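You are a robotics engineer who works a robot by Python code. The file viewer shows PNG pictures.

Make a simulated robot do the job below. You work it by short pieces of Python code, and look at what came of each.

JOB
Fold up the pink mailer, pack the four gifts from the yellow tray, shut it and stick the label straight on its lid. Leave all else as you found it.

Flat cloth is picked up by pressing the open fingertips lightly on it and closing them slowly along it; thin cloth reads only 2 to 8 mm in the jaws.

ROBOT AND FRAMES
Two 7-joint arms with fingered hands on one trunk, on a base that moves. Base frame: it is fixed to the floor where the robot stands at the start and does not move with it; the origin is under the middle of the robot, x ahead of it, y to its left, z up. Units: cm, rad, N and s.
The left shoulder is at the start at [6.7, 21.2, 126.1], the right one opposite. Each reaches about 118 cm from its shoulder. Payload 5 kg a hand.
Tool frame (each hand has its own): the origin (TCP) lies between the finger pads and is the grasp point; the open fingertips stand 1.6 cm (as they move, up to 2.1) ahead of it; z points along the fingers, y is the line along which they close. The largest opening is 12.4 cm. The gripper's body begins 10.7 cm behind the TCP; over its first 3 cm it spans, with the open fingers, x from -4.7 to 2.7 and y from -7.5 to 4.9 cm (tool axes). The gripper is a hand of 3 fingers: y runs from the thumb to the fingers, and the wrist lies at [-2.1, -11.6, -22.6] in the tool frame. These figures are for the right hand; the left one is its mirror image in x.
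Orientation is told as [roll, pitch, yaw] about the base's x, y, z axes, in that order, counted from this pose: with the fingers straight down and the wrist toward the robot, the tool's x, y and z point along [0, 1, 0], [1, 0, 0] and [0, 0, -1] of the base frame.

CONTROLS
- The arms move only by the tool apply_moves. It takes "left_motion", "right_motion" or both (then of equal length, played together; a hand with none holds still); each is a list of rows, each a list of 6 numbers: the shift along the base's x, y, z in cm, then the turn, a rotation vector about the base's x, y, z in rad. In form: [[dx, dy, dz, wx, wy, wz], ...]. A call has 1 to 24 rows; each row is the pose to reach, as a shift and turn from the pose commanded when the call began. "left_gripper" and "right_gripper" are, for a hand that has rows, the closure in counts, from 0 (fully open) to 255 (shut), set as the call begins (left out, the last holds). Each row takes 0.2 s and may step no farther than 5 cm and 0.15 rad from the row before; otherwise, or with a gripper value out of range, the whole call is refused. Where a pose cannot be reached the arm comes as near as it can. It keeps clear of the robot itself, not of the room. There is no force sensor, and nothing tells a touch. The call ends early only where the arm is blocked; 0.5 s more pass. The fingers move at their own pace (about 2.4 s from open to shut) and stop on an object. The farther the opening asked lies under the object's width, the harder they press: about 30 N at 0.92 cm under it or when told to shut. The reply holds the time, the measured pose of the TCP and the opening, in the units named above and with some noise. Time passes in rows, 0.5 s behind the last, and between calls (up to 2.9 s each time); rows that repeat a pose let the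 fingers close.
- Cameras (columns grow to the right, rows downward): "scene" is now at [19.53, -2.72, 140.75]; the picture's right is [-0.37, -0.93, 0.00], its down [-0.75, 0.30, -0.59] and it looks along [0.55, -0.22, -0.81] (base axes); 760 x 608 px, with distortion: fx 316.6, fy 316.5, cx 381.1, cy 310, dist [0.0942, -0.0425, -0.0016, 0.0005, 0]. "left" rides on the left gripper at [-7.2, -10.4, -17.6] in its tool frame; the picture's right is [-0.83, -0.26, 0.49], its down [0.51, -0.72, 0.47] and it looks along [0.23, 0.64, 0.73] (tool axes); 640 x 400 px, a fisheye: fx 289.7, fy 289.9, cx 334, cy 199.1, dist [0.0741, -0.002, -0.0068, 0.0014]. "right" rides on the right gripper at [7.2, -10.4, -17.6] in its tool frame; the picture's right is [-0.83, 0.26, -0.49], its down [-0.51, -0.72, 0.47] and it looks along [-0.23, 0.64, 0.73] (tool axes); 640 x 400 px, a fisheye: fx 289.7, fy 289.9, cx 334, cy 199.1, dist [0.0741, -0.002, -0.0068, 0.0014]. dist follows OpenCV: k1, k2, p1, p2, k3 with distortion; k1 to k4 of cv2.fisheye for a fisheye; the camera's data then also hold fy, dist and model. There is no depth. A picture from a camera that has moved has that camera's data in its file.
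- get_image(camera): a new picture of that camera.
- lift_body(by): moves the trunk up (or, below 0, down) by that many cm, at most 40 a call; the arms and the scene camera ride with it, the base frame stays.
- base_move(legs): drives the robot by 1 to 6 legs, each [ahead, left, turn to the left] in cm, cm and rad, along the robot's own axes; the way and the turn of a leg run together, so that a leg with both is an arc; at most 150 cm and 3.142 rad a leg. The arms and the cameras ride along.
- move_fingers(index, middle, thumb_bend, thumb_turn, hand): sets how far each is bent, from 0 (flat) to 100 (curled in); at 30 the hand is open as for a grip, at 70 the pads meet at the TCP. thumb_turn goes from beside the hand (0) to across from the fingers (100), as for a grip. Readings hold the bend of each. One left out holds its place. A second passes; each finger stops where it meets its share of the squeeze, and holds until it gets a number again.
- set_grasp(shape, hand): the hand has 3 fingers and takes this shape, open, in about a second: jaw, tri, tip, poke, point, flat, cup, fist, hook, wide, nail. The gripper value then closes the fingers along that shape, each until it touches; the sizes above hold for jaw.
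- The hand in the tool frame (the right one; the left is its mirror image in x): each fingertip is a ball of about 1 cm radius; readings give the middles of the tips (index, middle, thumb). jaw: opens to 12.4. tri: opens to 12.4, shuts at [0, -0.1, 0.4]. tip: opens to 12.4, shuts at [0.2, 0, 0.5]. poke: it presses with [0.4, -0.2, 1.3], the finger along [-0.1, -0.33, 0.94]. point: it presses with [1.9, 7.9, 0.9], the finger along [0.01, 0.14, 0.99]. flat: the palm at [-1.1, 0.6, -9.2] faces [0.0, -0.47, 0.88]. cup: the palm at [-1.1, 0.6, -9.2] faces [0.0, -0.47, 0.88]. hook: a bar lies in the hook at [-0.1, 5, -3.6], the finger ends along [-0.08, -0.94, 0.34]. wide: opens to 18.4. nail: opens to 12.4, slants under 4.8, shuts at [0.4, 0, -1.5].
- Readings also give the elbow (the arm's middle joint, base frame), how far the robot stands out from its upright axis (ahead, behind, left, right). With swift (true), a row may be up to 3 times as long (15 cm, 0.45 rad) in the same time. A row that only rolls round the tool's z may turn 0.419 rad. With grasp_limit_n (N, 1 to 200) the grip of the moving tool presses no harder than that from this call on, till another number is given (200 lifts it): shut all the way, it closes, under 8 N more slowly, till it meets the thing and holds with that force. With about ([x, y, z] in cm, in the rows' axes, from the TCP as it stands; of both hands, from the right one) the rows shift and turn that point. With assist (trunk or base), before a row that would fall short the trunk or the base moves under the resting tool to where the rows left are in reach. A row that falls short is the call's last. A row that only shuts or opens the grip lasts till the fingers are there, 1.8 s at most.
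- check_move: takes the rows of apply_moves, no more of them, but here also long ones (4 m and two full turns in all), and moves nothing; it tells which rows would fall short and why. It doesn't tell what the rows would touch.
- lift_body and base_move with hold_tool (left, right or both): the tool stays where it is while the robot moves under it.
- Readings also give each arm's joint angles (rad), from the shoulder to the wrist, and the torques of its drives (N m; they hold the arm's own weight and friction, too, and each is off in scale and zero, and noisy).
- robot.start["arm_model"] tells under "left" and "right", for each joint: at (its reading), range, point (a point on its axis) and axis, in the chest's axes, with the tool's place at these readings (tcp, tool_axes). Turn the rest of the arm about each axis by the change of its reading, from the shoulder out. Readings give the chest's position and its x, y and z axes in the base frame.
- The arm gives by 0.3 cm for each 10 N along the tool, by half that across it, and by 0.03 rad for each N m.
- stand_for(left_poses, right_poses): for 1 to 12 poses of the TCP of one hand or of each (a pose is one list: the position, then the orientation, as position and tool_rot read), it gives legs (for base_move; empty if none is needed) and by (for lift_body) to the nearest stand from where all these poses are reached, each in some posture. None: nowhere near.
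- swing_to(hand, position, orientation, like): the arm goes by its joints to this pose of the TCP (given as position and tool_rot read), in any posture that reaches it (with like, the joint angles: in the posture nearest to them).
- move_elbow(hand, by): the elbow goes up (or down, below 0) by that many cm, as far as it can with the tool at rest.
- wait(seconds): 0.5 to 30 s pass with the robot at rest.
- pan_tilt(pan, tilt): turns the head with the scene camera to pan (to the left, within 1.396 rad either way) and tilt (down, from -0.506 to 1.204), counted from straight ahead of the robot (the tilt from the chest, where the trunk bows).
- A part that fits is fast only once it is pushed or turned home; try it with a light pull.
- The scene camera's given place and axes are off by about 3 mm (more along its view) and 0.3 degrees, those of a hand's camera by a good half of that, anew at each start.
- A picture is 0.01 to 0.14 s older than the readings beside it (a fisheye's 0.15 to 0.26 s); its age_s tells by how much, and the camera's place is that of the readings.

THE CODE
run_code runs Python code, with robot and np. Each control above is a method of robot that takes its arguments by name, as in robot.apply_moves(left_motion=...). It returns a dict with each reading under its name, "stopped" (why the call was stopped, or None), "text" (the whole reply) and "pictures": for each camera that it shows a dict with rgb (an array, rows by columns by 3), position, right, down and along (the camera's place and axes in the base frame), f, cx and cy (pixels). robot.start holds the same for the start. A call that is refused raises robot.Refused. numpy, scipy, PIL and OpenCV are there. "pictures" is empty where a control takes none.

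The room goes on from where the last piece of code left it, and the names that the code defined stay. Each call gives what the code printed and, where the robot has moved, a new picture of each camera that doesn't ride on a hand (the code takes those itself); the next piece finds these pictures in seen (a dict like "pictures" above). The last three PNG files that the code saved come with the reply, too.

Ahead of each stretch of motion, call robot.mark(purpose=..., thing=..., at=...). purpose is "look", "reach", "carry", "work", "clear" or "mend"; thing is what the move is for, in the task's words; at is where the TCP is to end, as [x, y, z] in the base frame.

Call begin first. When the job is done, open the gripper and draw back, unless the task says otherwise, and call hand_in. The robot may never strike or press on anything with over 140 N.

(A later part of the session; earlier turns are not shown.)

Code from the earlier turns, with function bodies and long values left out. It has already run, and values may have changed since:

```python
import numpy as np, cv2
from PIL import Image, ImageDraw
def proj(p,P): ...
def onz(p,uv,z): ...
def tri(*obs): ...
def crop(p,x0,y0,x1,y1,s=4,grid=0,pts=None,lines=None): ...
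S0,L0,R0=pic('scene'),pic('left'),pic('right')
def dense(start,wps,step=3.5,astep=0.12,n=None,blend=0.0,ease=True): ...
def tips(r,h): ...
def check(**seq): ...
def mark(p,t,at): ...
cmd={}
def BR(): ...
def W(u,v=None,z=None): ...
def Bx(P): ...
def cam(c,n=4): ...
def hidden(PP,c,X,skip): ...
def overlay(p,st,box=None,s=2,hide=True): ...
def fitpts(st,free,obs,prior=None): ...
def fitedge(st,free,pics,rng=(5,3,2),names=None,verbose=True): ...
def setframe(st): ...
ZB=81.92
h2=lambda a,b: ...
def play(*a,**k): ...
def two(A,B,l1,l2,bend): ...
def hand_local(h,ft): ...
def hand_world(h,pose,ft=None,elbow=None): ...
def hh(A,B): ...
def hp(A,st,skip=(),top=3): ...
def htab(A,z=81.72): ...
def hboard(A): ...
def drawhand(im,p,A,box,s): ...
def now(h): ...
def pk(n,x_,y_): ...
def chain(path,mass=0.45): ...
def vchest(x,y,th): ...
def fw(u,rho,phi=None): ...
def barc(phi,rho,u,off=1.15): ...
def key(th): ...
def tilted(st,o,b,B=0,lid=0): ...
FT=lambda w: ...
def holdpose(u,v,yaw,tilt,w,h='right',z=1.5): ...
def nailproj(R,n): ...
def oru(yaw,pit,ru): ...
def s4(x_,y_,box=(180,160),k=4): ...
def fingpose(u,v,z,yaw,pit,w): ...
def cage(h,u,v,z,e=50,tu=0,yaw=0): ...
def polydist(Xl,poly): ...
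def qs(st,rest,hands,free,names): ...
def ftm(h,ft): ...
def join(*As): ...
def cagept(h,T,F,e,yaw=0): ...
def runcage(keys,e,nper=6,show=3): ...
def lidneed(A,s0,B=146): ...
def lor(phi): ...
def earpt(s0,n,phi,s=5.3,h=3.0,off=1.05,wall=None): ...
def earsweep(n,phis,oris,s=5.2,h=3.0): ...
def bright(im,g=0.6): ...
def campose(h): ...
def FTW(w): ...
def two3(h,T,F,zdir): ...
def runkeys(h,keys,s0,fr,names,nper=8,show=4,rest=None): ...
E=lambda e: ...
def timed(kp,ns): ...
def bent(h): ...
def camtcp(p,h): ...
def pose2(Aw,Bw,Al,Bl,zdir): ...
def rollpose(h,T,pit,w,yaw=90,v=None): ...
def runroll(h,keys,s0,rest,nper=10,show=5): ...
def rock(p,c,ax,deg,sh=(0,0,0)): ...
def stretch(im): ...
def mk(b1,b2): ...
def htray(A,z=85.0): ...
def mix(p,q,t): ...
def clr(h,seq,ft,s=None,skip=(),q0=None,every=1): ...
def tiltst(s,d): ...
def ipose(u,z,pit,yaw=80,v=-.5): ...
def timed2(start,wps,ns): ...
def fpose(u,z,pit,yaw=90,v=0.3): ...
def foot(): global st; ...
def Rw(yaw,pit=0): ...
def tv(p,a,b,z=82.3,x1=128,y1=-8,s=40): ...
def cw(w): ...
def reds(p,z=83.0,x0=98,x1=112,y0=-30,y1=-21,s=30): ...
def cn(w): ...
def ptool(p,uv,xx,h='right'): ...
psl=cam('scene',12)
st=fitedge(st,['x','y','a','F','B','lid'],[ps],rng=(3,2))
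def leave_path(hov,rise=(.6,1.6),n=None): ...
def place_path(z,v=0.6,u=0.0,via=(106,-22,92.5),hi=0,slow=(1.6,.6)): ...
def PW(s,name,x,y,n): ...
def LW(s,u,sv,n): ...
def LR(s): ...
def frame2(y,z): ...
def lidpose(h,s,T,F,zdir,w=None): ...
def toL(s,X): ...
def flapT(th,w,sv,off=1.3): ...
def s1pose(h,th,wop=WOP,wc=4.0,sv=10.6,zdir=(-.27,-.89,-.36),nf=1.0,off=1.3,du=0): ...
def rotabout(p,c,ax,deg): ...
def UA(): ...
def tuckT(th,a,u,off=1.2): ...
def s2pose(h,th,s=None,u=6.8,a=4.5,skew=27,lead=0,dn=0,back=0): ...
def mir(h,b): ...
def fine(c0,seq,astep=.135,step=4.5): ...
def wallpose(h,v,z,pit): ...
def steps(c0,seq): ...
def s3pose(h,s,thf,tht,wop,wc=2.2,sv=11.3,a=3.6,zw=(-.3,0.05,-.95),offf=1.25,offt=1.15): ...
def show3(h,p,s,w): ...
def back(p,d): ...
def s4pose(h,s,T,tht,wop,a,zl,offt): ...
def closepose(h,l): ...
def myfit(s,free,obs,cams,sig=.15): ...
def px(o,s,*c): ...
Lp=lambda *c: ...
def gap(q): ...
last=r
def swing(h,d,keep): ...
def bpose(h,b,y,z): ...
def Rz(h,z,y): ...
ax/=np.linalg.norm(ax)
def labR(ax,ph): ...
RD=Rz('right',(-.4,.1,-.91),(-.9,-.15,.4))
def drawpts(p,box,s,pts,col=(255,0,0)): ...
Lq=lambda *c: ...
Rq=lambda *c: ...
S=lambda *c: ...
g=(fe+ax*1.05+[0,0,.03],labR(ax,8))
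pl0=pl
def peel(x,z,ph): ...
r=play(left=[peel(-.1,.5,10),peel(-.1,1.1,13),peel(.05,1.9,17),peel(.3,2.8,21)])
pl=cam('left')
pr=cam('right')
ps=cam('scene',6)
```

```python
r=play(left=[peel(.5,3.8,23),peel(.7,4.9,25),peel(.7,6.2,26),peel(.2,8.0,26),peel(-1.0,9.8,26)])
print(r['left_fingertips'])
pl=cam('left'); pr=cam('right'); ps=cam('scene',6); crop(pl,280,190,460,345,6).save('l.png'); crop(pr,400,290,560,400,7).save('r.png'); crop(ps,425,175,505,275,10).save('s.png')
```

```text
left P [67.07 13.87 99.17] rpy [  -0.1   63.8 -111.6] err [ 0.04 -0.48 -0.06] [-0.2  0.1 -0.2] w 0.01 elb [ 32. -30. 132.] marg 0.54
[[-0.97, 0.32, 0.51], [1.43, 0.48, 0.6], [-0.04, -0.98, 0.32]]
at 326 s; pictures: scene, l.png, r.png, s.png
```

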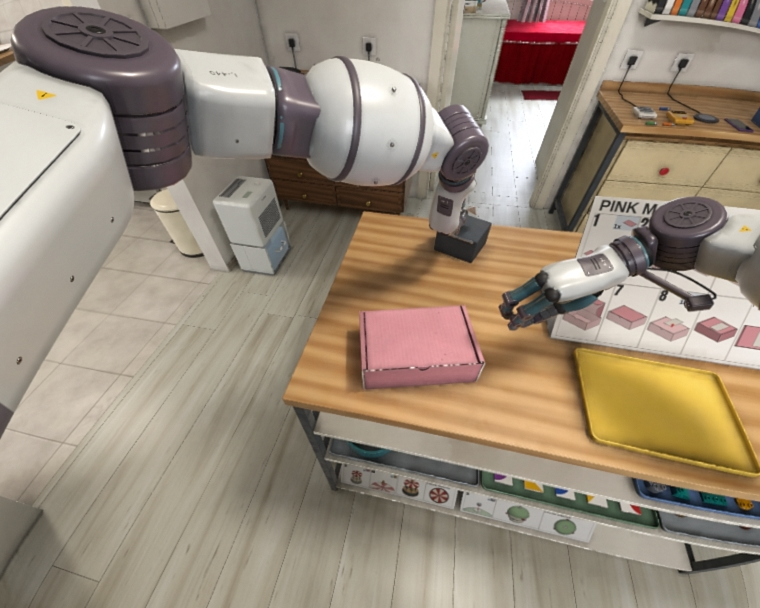

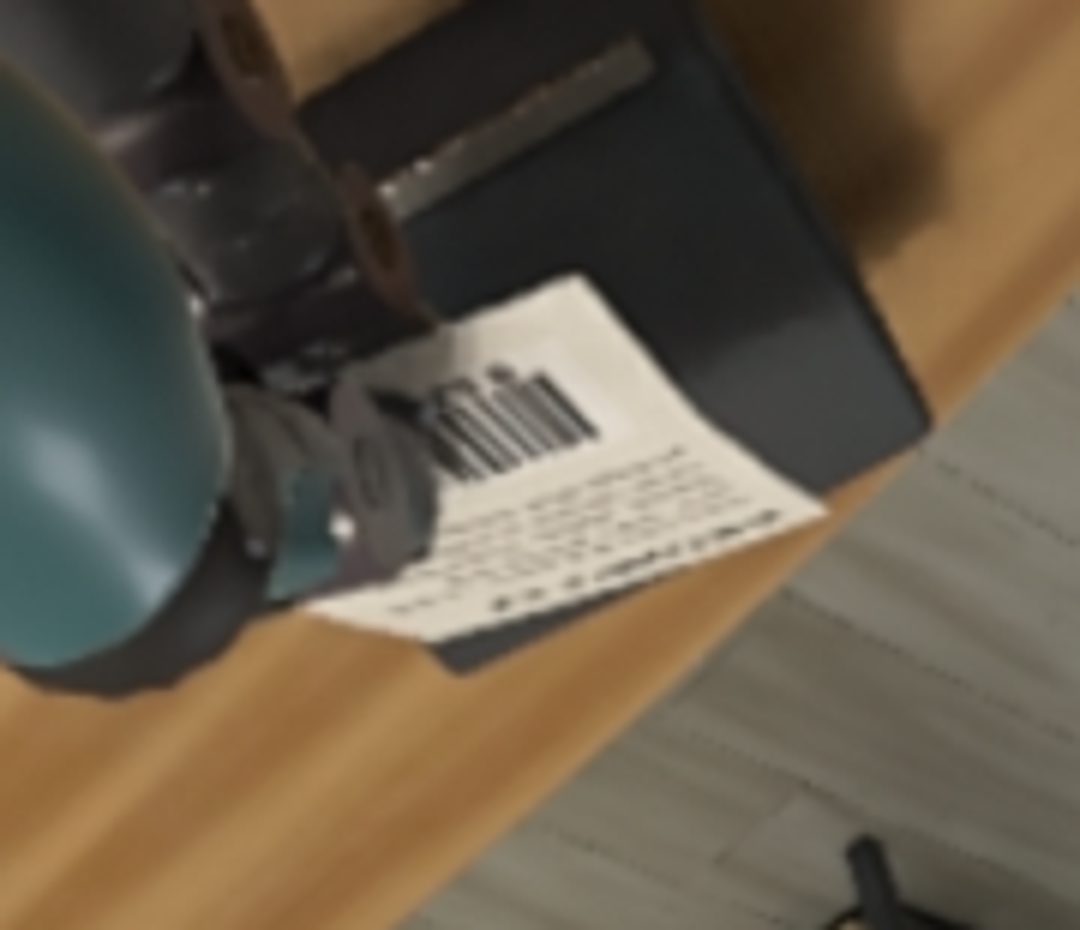

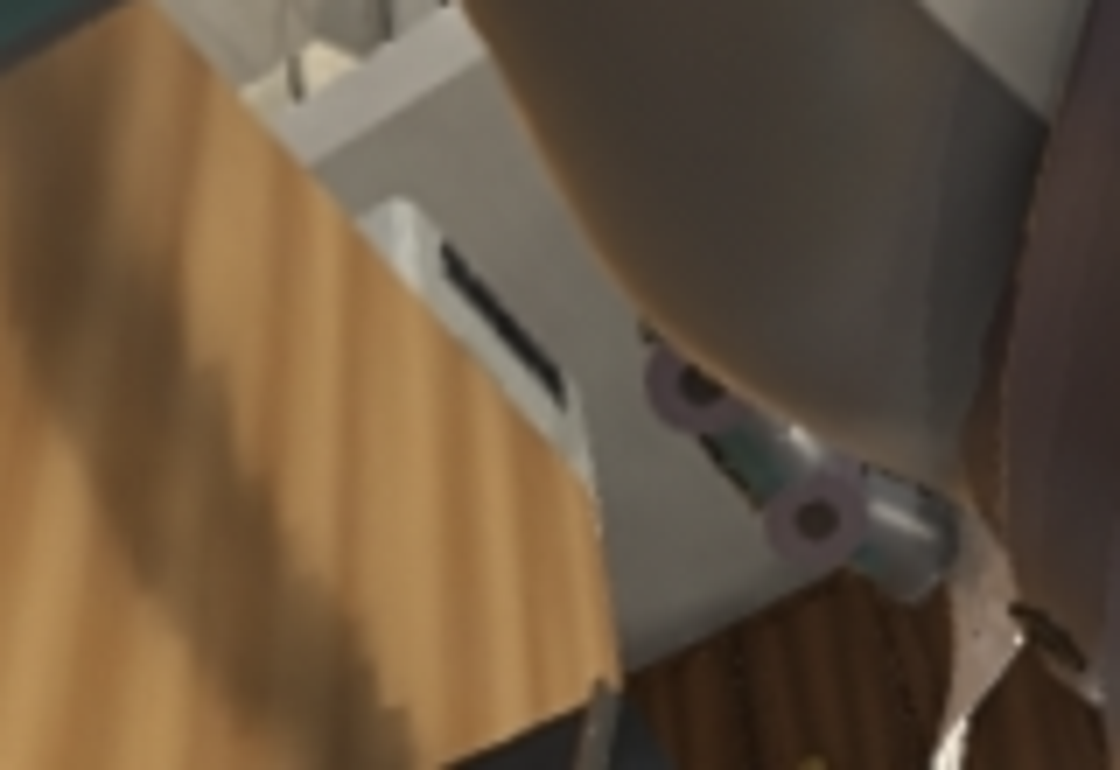

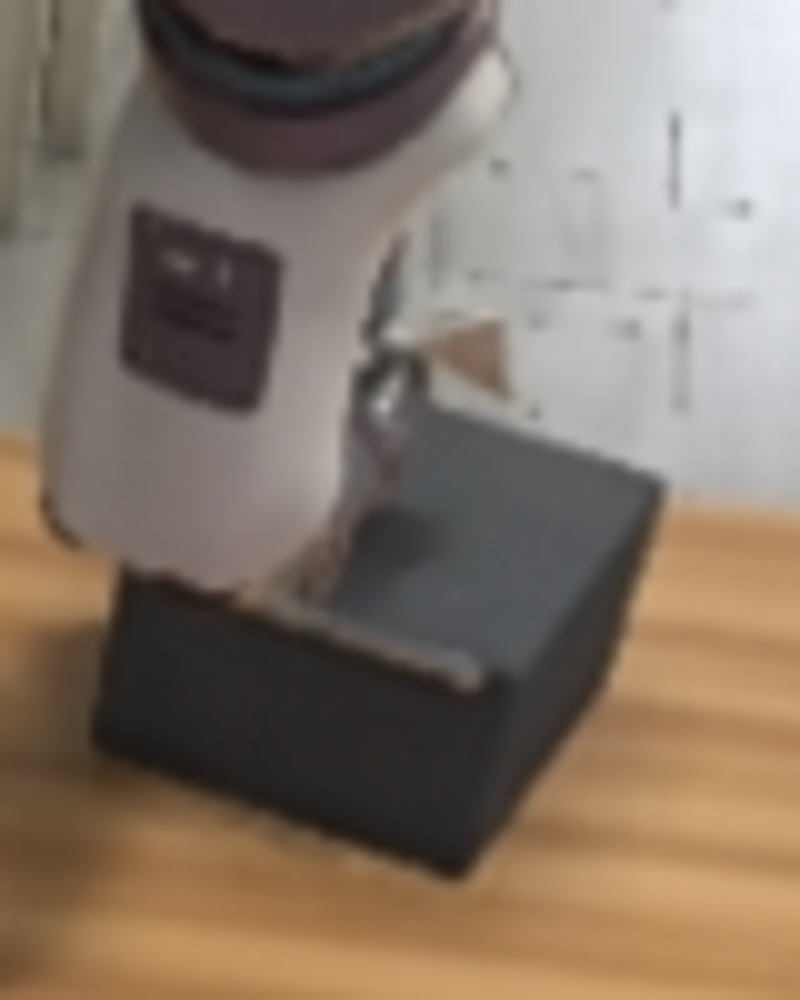

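```python
cL=cmd['left']; cR=cmd['right']; av=BR()[:,1]
hv=(W(.8,-2.3,16.6),labR(av,24))
L=dense(cL,[(W(6,14,18.0),mix(cL,hv,.5)[1]),hv],step=3.2,blend=5,n=13)
hr=(W(13.5,5.0,12.2),RD); Rr=[cR]*8+timed2(cR,[hr],[5])
print(steps(cL,L),steps(cR,Rr)); q_=clr('left',L,last['left_fingertips'],st,every=4); clr('right',[hr],last['right_fingertips'],st); print(q_)
c=check(left=L,right=Rr)
if 'every row is in reach' in c['text']:
    mark('carry','label',hv[0])
    r=play(left=L,right=Rr)
    pl=cam('left'); pr=cam('right'); ps=cam('scene',6)
    overlay(pl,st,(240,130,520,370),4).save('l.png'); overlay(pr,st,None,2).save('r.png'); crop(ps,340,240,520,400,6).save('s.png')
```

```text
[3.19 0.06] [1.74 0.  ]
0 [13.4 29.6 17.3] ik 0.0 m 0.54 1 [(15.2, 'middle', 'B'), (15.2, 'middle', 'lid')] tab (15.6, 'index') tray (34.9, 'palm') brd (24.6, 'palm')
4 [ 8.3 18.8 17.8] ik 0.0 m 0.55 2 [(9.9, 'middle', 'B'), (9.9, 'middle', 'lid')] tab (16.1, 'index') tray (32.2, 'palm') brd (24.7, 'middle')
8 [ 3.7  6.9 17.4] ik 0.0 m 0.48 3 [(8.1, 'index', 'lid'), (8.3, 'index', 'B')] tab (15.6, 'index') tray (30.7, 'palm') brd (27.9, 'middle')
12 [ 0.8 -2.3 16.6] ik 0.0 m 0.31 3 [(7.3, 'index', 'lid'), (7.6, 'middle', 'lid')] tab (14.8, 'index') tray (29.0, 'palm') brd (31.9, 'middle')
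0 [13.5  5.  12.2] ik 0.0 m 0.82 3 [(3.7, 'index', 'brR'), (3.7, 'index', 'oR')] tab (10.4, 'thumb') tray (18.6, 'cam') brd (4.4, 'wrist')
[ 2.3   0.17 -2.    2.2  -2.01  1.36  2.19]
every row is in reach
left fingertips at the last pose, as now bent (base frame): [[62.4, -20.8, 98.1], [64.7, -20.1, 97.9], [63.2, -20.2, 99.4]]
right fingertips at the last pose, as now bent (base frame): [[72.6, -11.4, 94.1], [71.7, -9.3, 94.5], [74.7, -9.6, 93.3]]
left P [ 63.54 -20.76  98.63] rpy [  0.5  65.9 -74. ] err [ 0.17 -0.16  0.11] [ 0.  -0.2 -0.1] w 0.01 elb [ 31. -31. 138.] marg 0.31
right P [ 73.58 -10.1   94.42] rpy [  -9.2  -22.7 -154.8] err [-0.05  0.04  0.3 ] [-0.2  0.  -0. ] w 0.75 elb [121. -35. 122.] marg 0.81
at 329 s; pictures: scene, l.png, r.png, s.png
```

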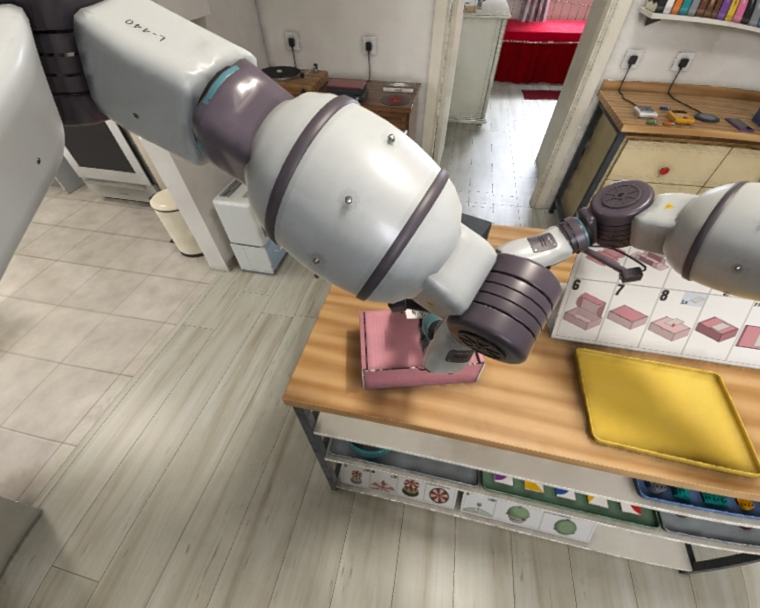

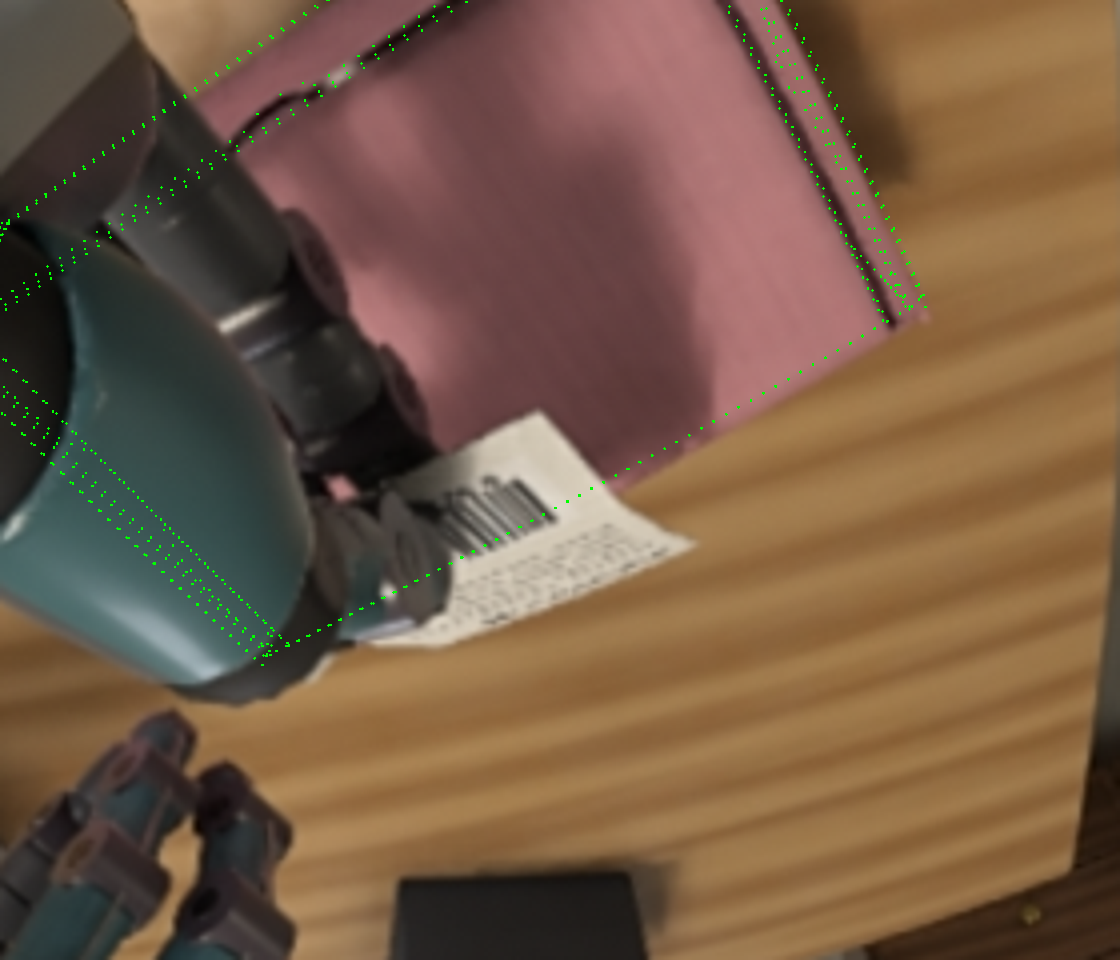

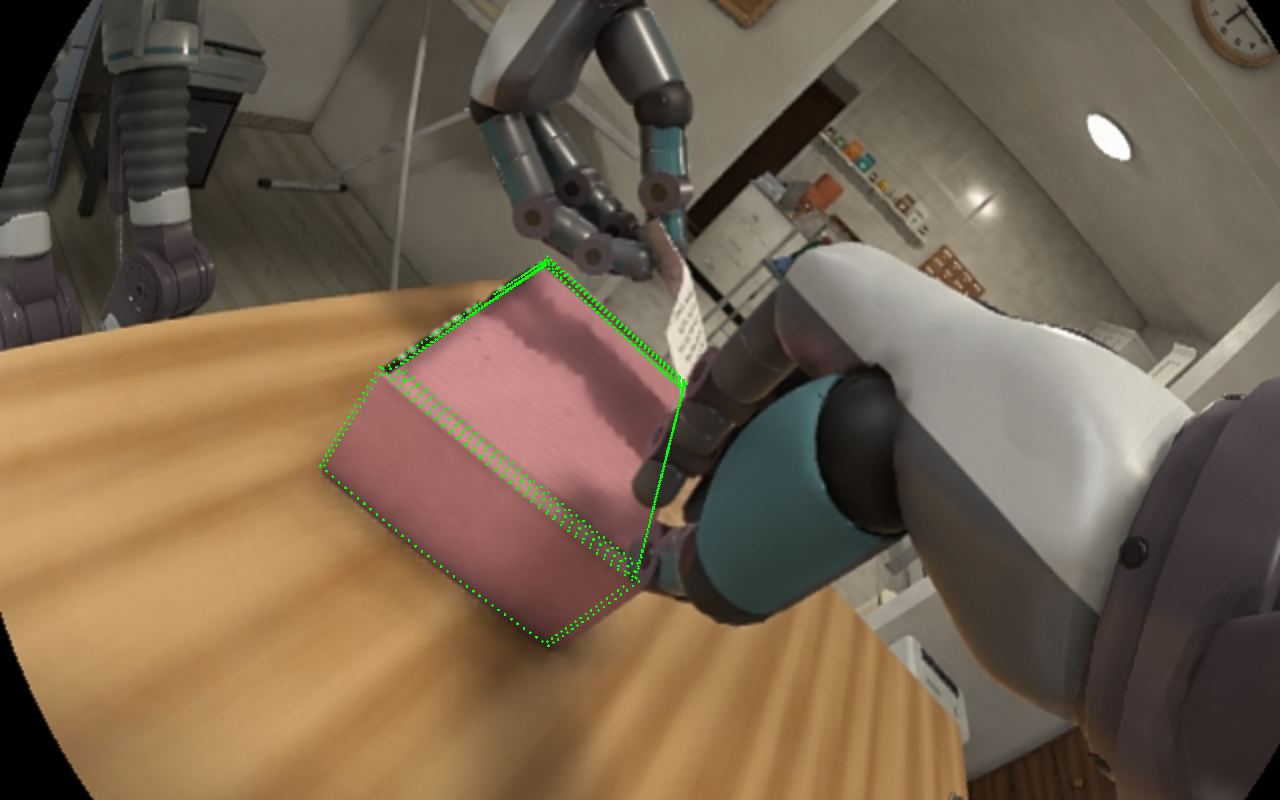

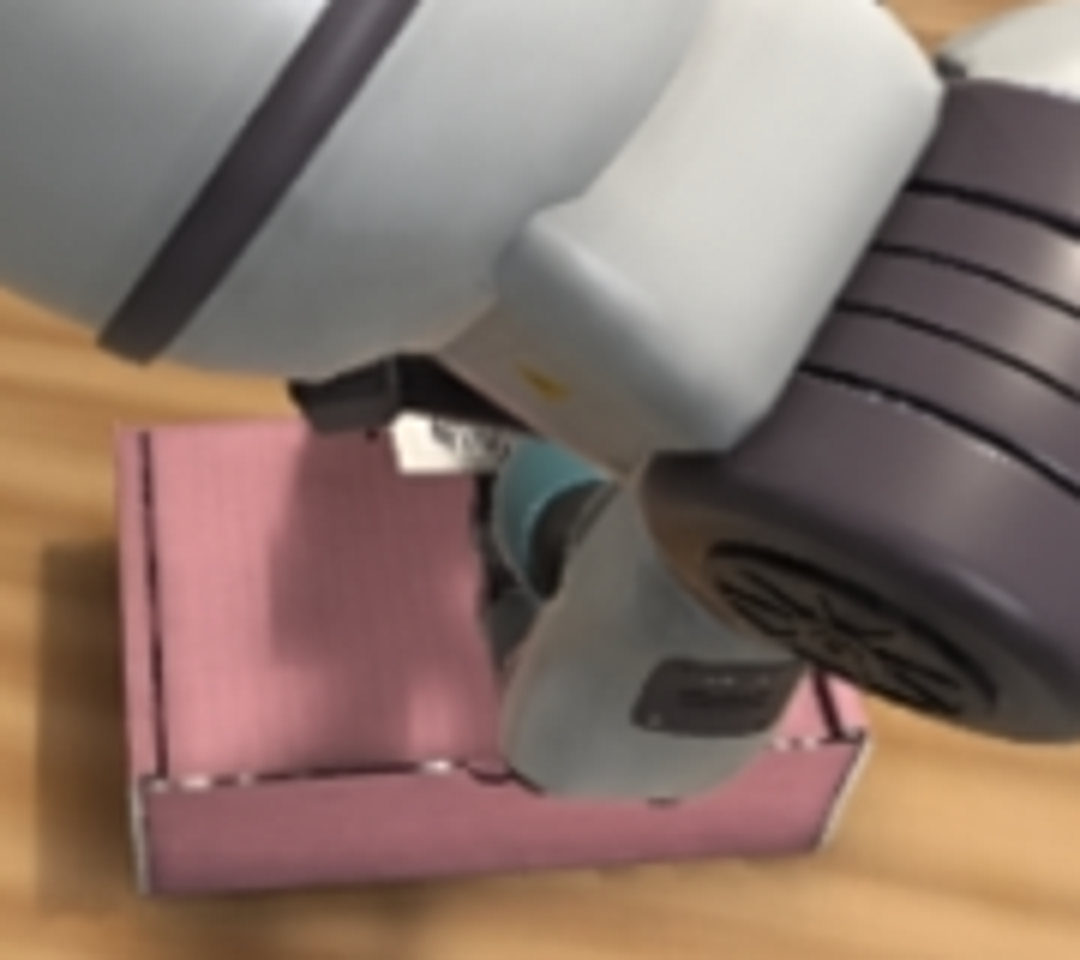

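```python
pl=cam('left',8); pr=cam('right',8); ps=cam('scene',8)
lidp=[W(u,v,7.5) for u,v in [(-10.5,-7.1),(10.5,-7.1),(10.5,7.43),(-10.5,7.43),(0,0)]]
drawpts(pl,(240,140,520,380),4,lidp).save('a.png')
drawpts(pr,(200,80,520,340),4,lidp).save('b.png')
drawpts(ps,(300,200,560,420),4,lidp).save('c.png')
print(Bx(pl['position']),Bx(pr['position']),Bx(ps['position']))
print(Bx(np.array(tips(last,'left'))))
```

```text
[ -6.48 -14.4   33.63] [31.28 -2.32 23.6 ] [-10.11 -38.34  59.83]
[[ 0.15 -2.28 16.05]
 [ 2.38 -2.17 16.04]
 [ 0.88 -1.81 17.47]]
at 329 s; pictures: a.png, b.png, c.png
```

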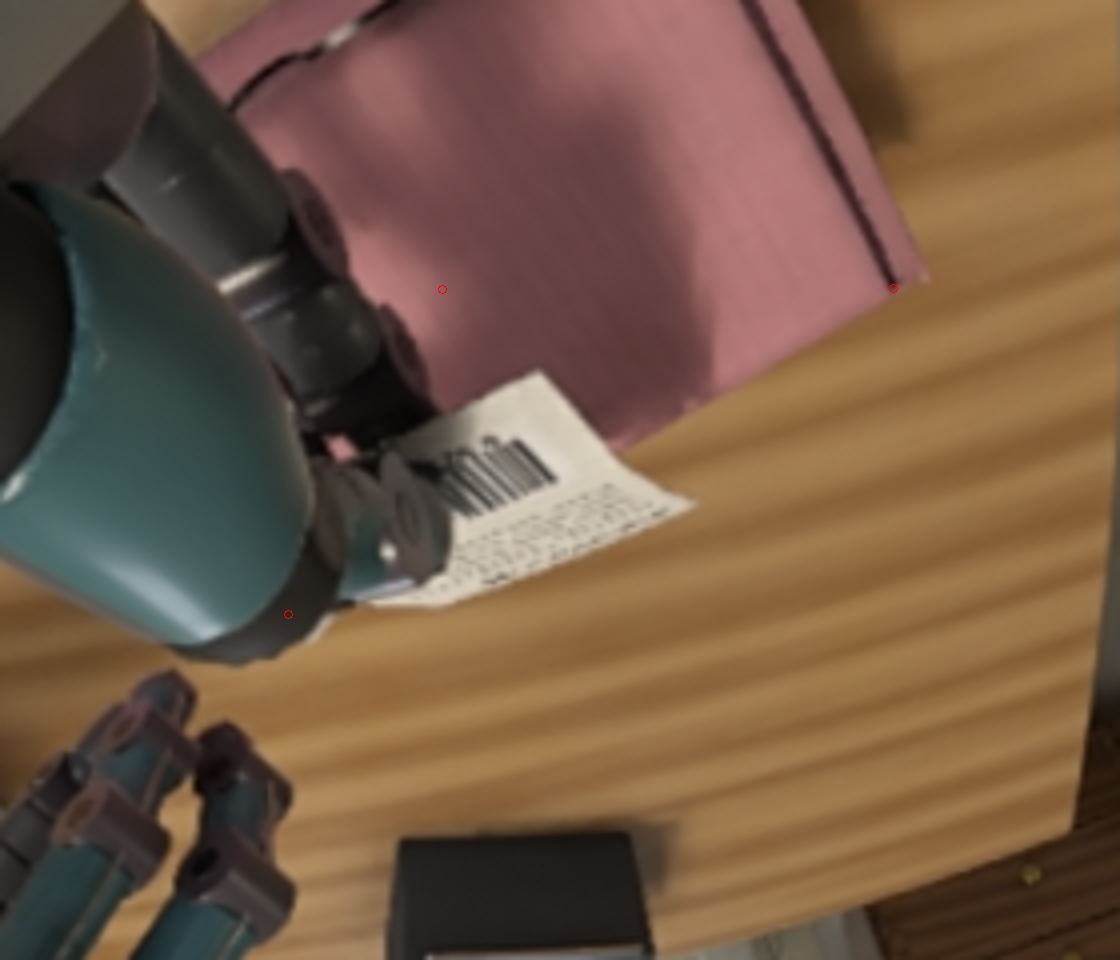

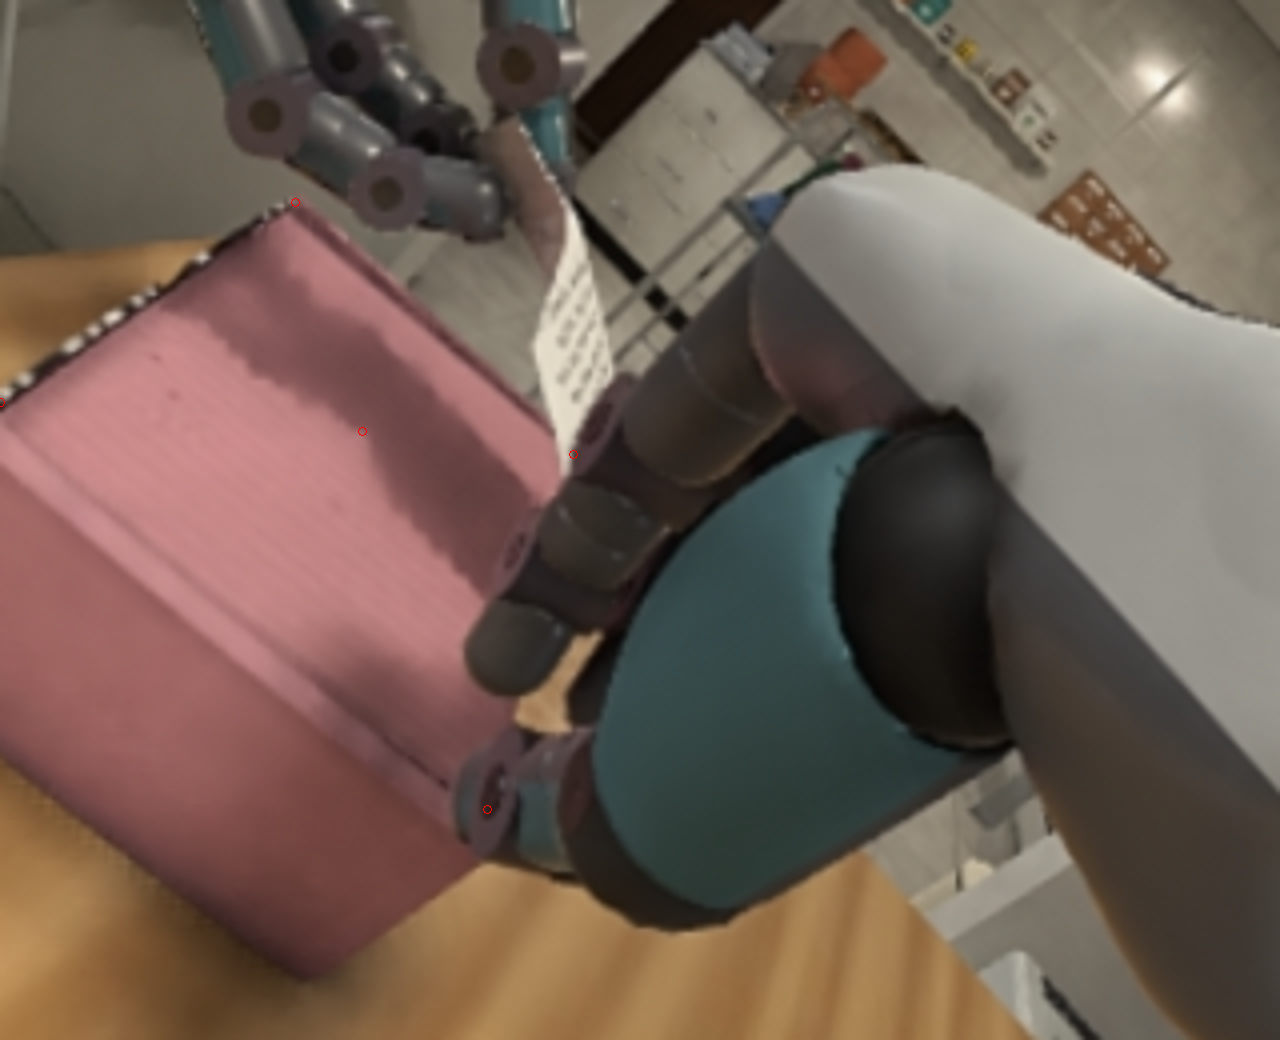

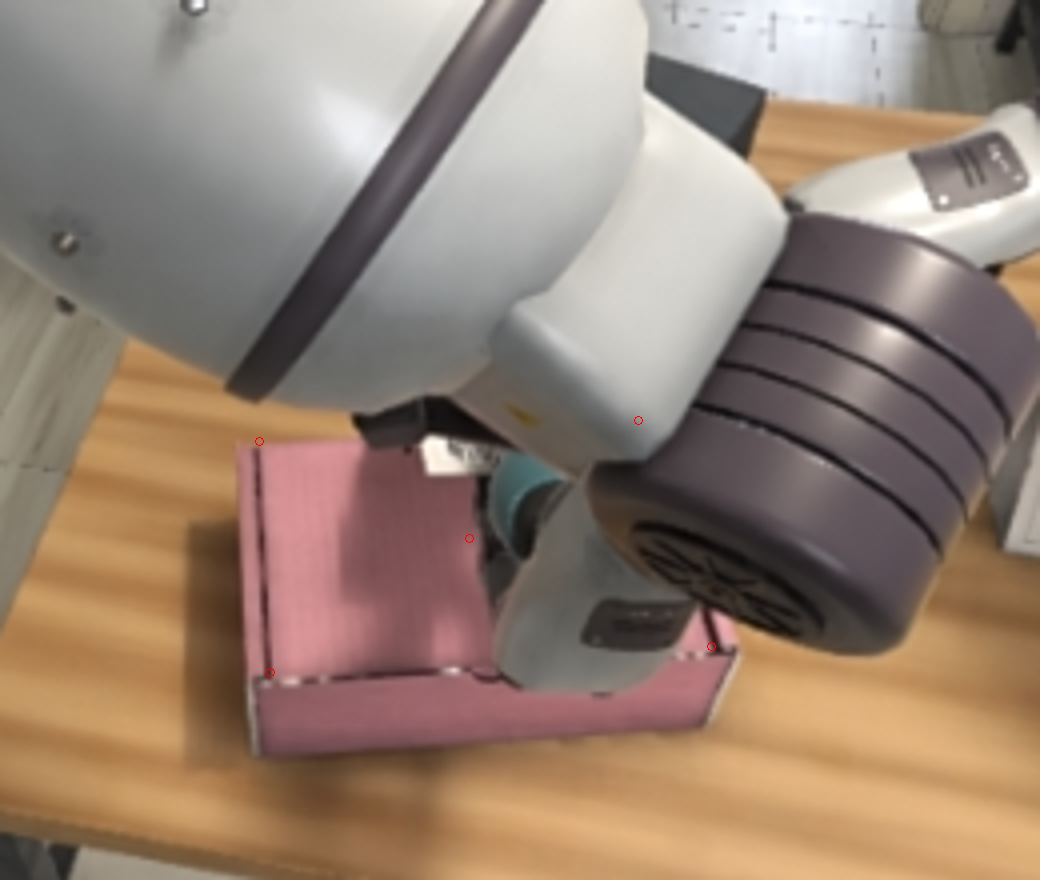

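```python
crop(pl,310,215,430,305,9,grid=10).save('a.png')
crop(pr,305,95,375,215,9,grid=10).save('b.png')
crop(ps,390,295,450,335,14,grid=10).save('c.png')
```

```text
at 329 s; pictures: a.png, b.png, c.png
```

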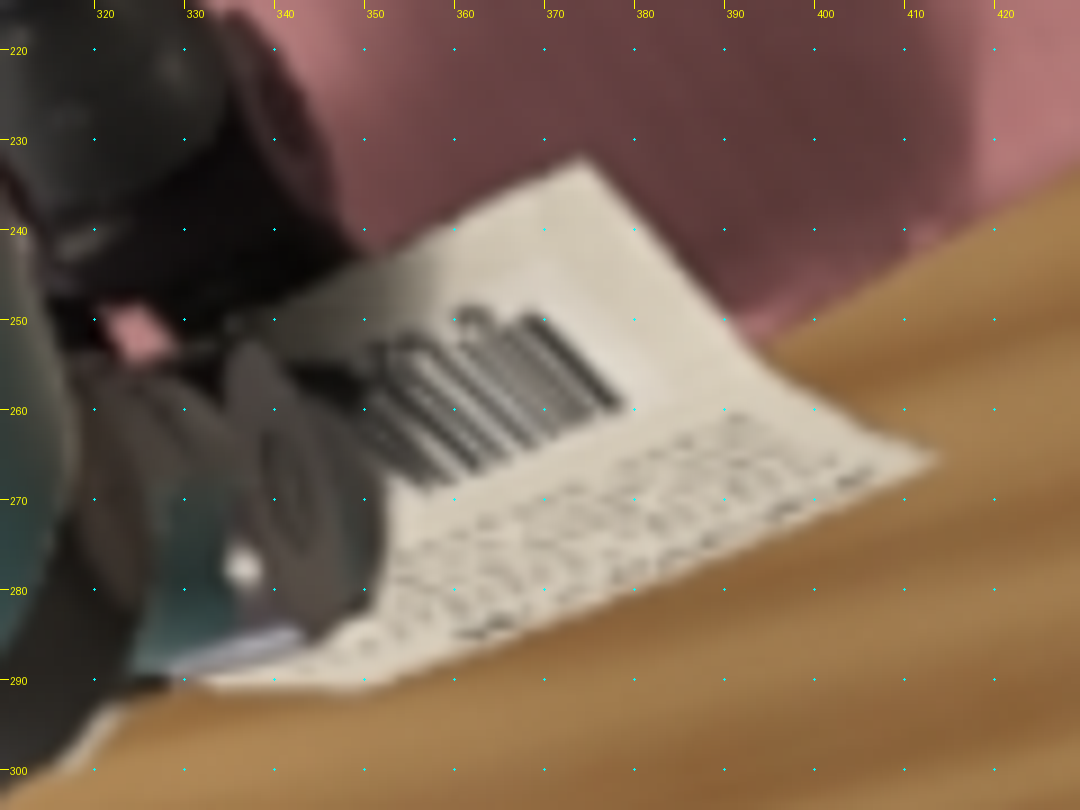

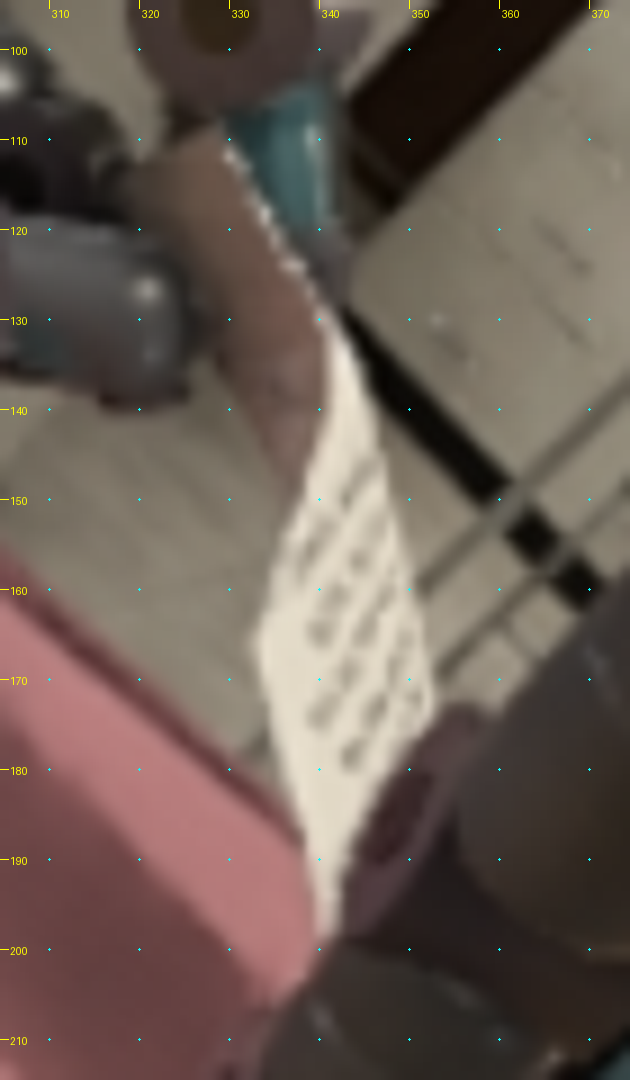

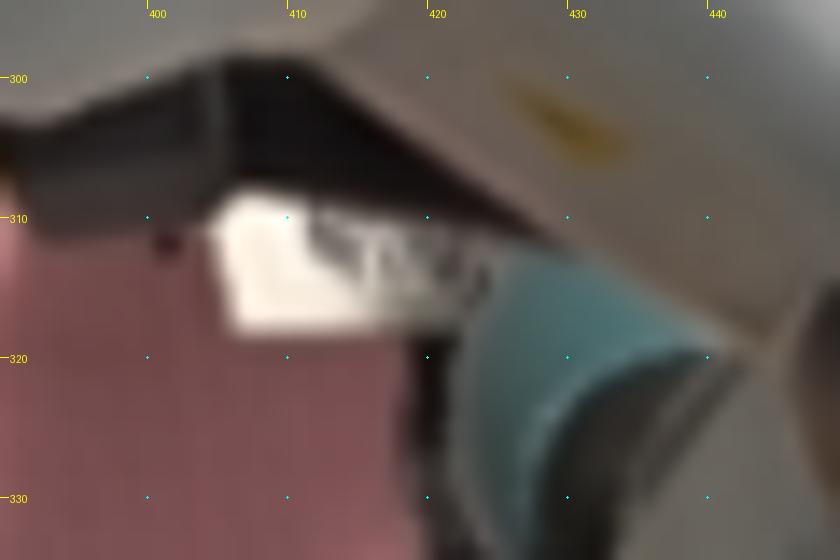

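```python
def T(*o):
    r=tri(*o); 
    X=r[0] if isinstance(r,tuple) else r
    return Bx(np.array(X)).round(2),[(proj(p,X)-np.array(uv)).round(1) for p,uv in o]
print('FL',T((pl,(374.3,231.2)),(ps,(406,318.4))))
print('farR',T((pl,(349.5,291.3)),(pr,(340.7,201))))
print('farL',T((pl,(414.5,265.4)),(pr,(353,174))))
for z in (9.5,10,10.5,11,11.5,12):
    a=Bx(onz(pl,(414.5,265.4),ZB+z)); b=Bx(onz(pl,(349.5,291.3),ZB+z))
    print(z,a.round(2),b.round(2),np.linalg.norm(a-b).round(2),np.degrees(np.arctan2(b[1]-a[1],b[0]-a[0])).round(1),proj(pr,W(a)).round(1),proj(pr,W(b)).round(1))
for z in (15,15.5,16,16.5,17):
    print(z,Bx(onz(pl,(374.3,231.2),ZB+z)).round(2))
```

```text
FL (array([-2.76, -1.95, 15.4 ]), [array([ 1.3, -2.4]), array([ 1. , -0.7])])
farR (array([ 3.83,  4.83, 12.47]), [array([-1.9, -3.2]), array([3.7, 0.2])])
farL (array([-3.34,  5.04, 13.31]), [array([-1.6, -2.5]), array([2.2, 0. ])])
9.5 [-2.74  9.15  9.5 ] [5.38 8.12 9.5 ] 8.19 -7.2 [356.9 215.4] [346.1 244.7]
10 [-2.82  8.67 10.  ] [ 5.13  7.66 10.  ] 8.02 -7.2 [357.  210.5] [346.4 238.1]
10.5 [-2.9   8.18 10.5 ] [ 4.89  7.19 10.5 ] 7.85 -7.2 [357.1 205.5] [346.7 231.5]
11 [-2.97  7.69 11.  ] [ 4.64  6.72 11.  ] 7.68 -7.2 [357.1 200.4] [347.  224.7]
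11.5 [-3.05  7.2  11.5 ] [ 4.4   6.26 11.5 ] 7.51 -7.2 [357.2 195.2] [347.3 218. ]
12 [-3.13  6.71 12.  ] [ 4.15  5.79 12.  ] 7.34 -7.2 [357.3 190. ] [347.6 211.2]
15 [-2.48 -1.54 15.  ]
15.5 [-2.59 -1.88 15.5 ]
16 [-2.7  -2.23 16.  ]
16.5 [-2.8  -2.57 16.5 ]
17 [-2.91 -2.92 17.  ]
at 329 s; pictures: none, as the robot has not moved
```

```python
import os,glob,time
for k,v in list(globals().items()):
    if isinstance(v,dict) and 'rgb' in v and 'position' in v:
        print(k,np.shape(v['rgb']),np.array(v['position']).round(1))
fs=sorted(glob.glob('*.png')+glob.glob('*.pkl')+glob.glob('*.npy')+glob.glob('*.npz'),key=os.path.getmtime)
print([(f,int(time.time()-os.path.getmtime(f))) for f in fs[-15:]])
Image.fromarray(np.uint8(pl['rgb'])).resize((1280,800)).save('a.png')
Image.fromarray(np.uint8(pr['rgb'])).resize((1280,800)).save('b.png')
```

```text
S0 (608, 760, 3) [ 19.5  -2.7 140.8]
La (400, 640, 3) [ 65.7  -1.4 117.8]
Ra (400, 640, 3) [ 54.1 -41.6 115.3]
Sa (608, 760, 3) [ 19.5  -2.7 140.8]
L1 (400, 640, 3) [ 22.8 -15.2 116.9]
R1 (400, 640, 3) [ 60.  -51.9 116.2]
S2 (608, 760, 3) [ 78.4 -59.1 141.4]
L2 (400, 640, 3) [ 46.3 -48.1 116.9]
R2 (400, 640, 3) [ 94.8 -29.2 116.2]
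ps (608, 760, 3) [ 62.6 -58.2 141.7]
pl (400, 640, 3) [ 59.6 -34.2 115.6]
pr (400, 640, 3) [ 92.7 -12.4 105.5]
pt (608, 760, 3) [ 62.7 -58.5 141.8]
pr1 (400, 640, 3) [126.2 -29.4 108.9]
pr2 (400, 640, 3) [125.9 -29.9 101.8]
pr3 (400, 640, 3) [125.9 -29.7 106.5]
psl (608, 760, 3) [ 62.6 -58.3 141.9]
pr4 (400, 640, 3) [118.7 -22.7 103.2]
pl0 (400, 640, 3) [ 54.7   2.9 102.6]
[('scene0.png', 14333), ('left0.png', 14331), ('right0.png', 14330), ('s2.png', 8614), ('t.png', 2788), ('l.png', 104), ('r.png', 103), ('s.png', 103), ('a.png', 24), ('b.png', 23), ('c.png', 23)]
at 329 s; pictures: a.png, b.png
```

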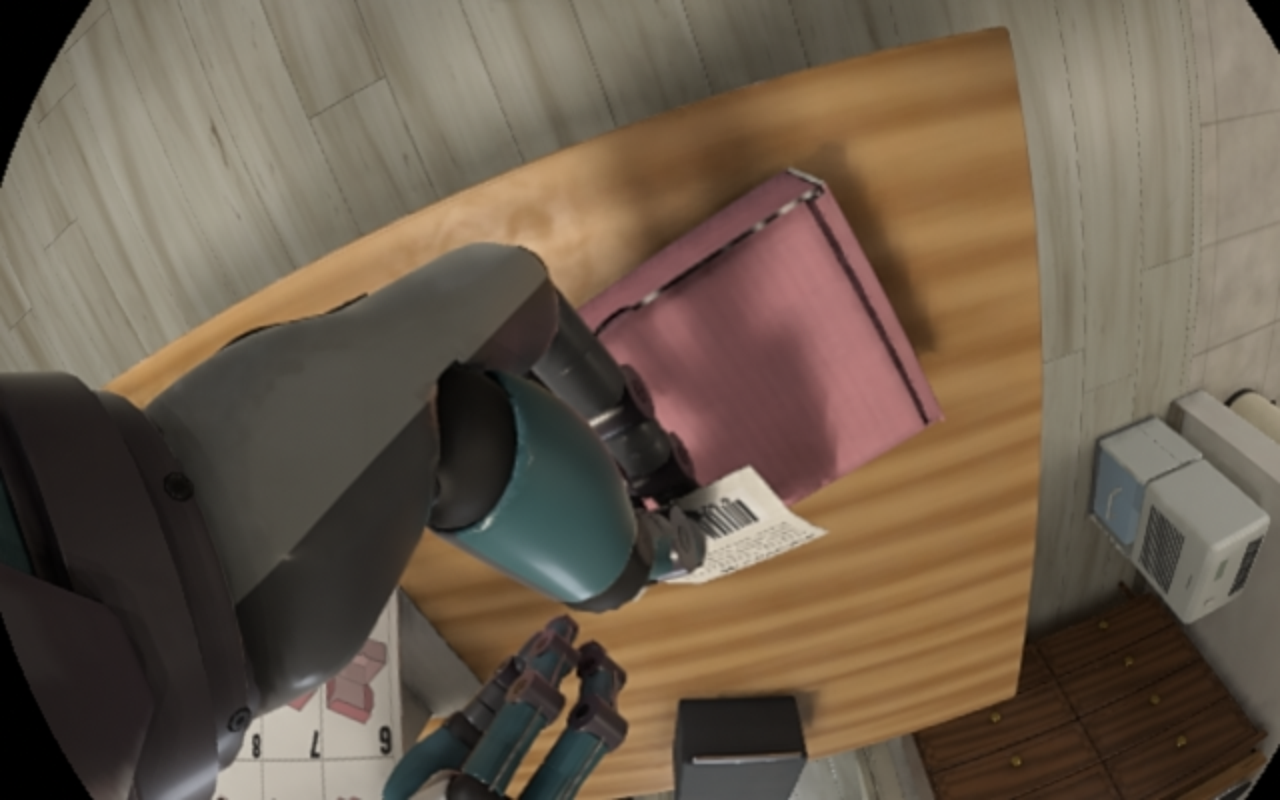

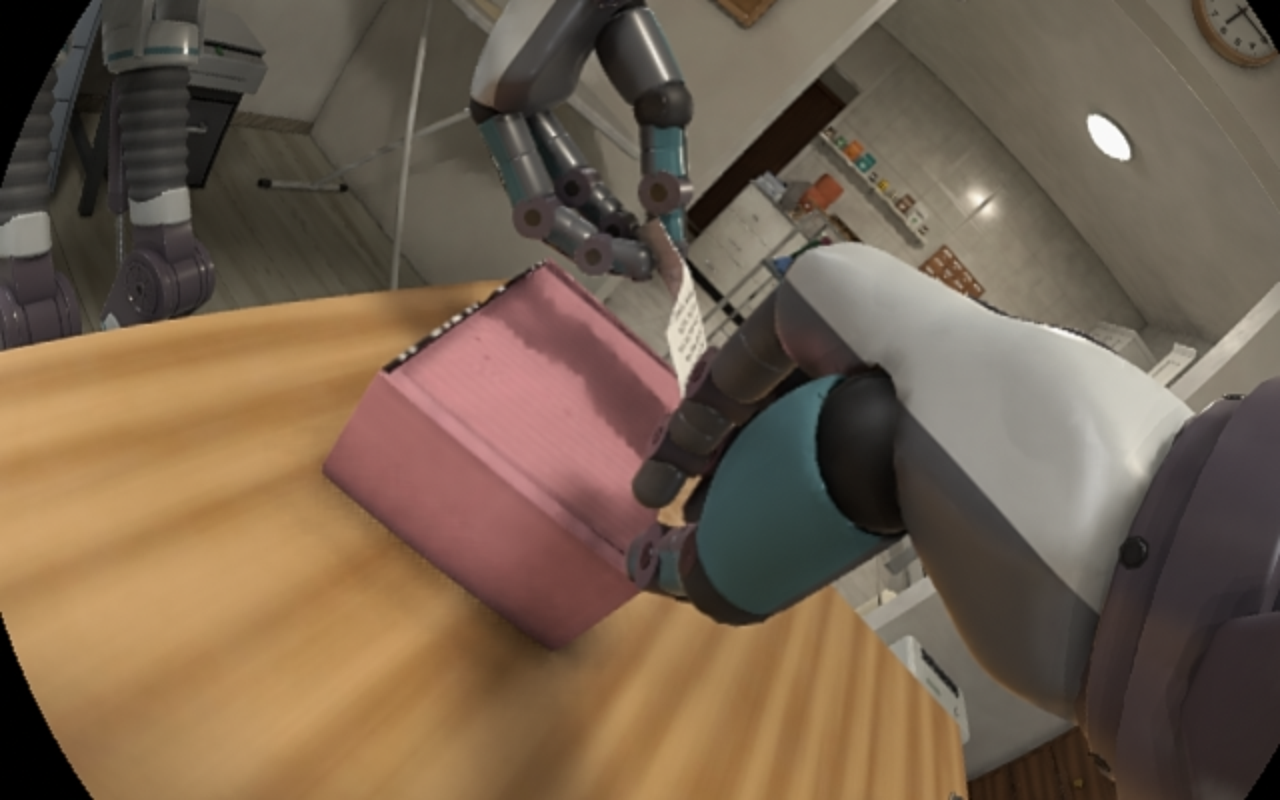

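```python
Image.fromarray(np.uint8(pl0['rgb'])).resize((1280,800)).save('a.png')
u=proj(psl,np.array([69.5,17,89.5])); print(u)
crop(psl,int(u[0])-50,int(u[1])-40,int(u[0])+50,int(u[1])+40,10).save('b.png')
u=proj(S0,np.array([69.5,17,89.5])); print(u)
crop(S0,int(u[0])-70,int(u[1])-60,int(u[0])+70,int(u[1])+60,8).save('c.png')
```

```text
[461.28 235.71]
[195.68 304.26]
at 329 s; pictures: a.png, b.png, c.png
```

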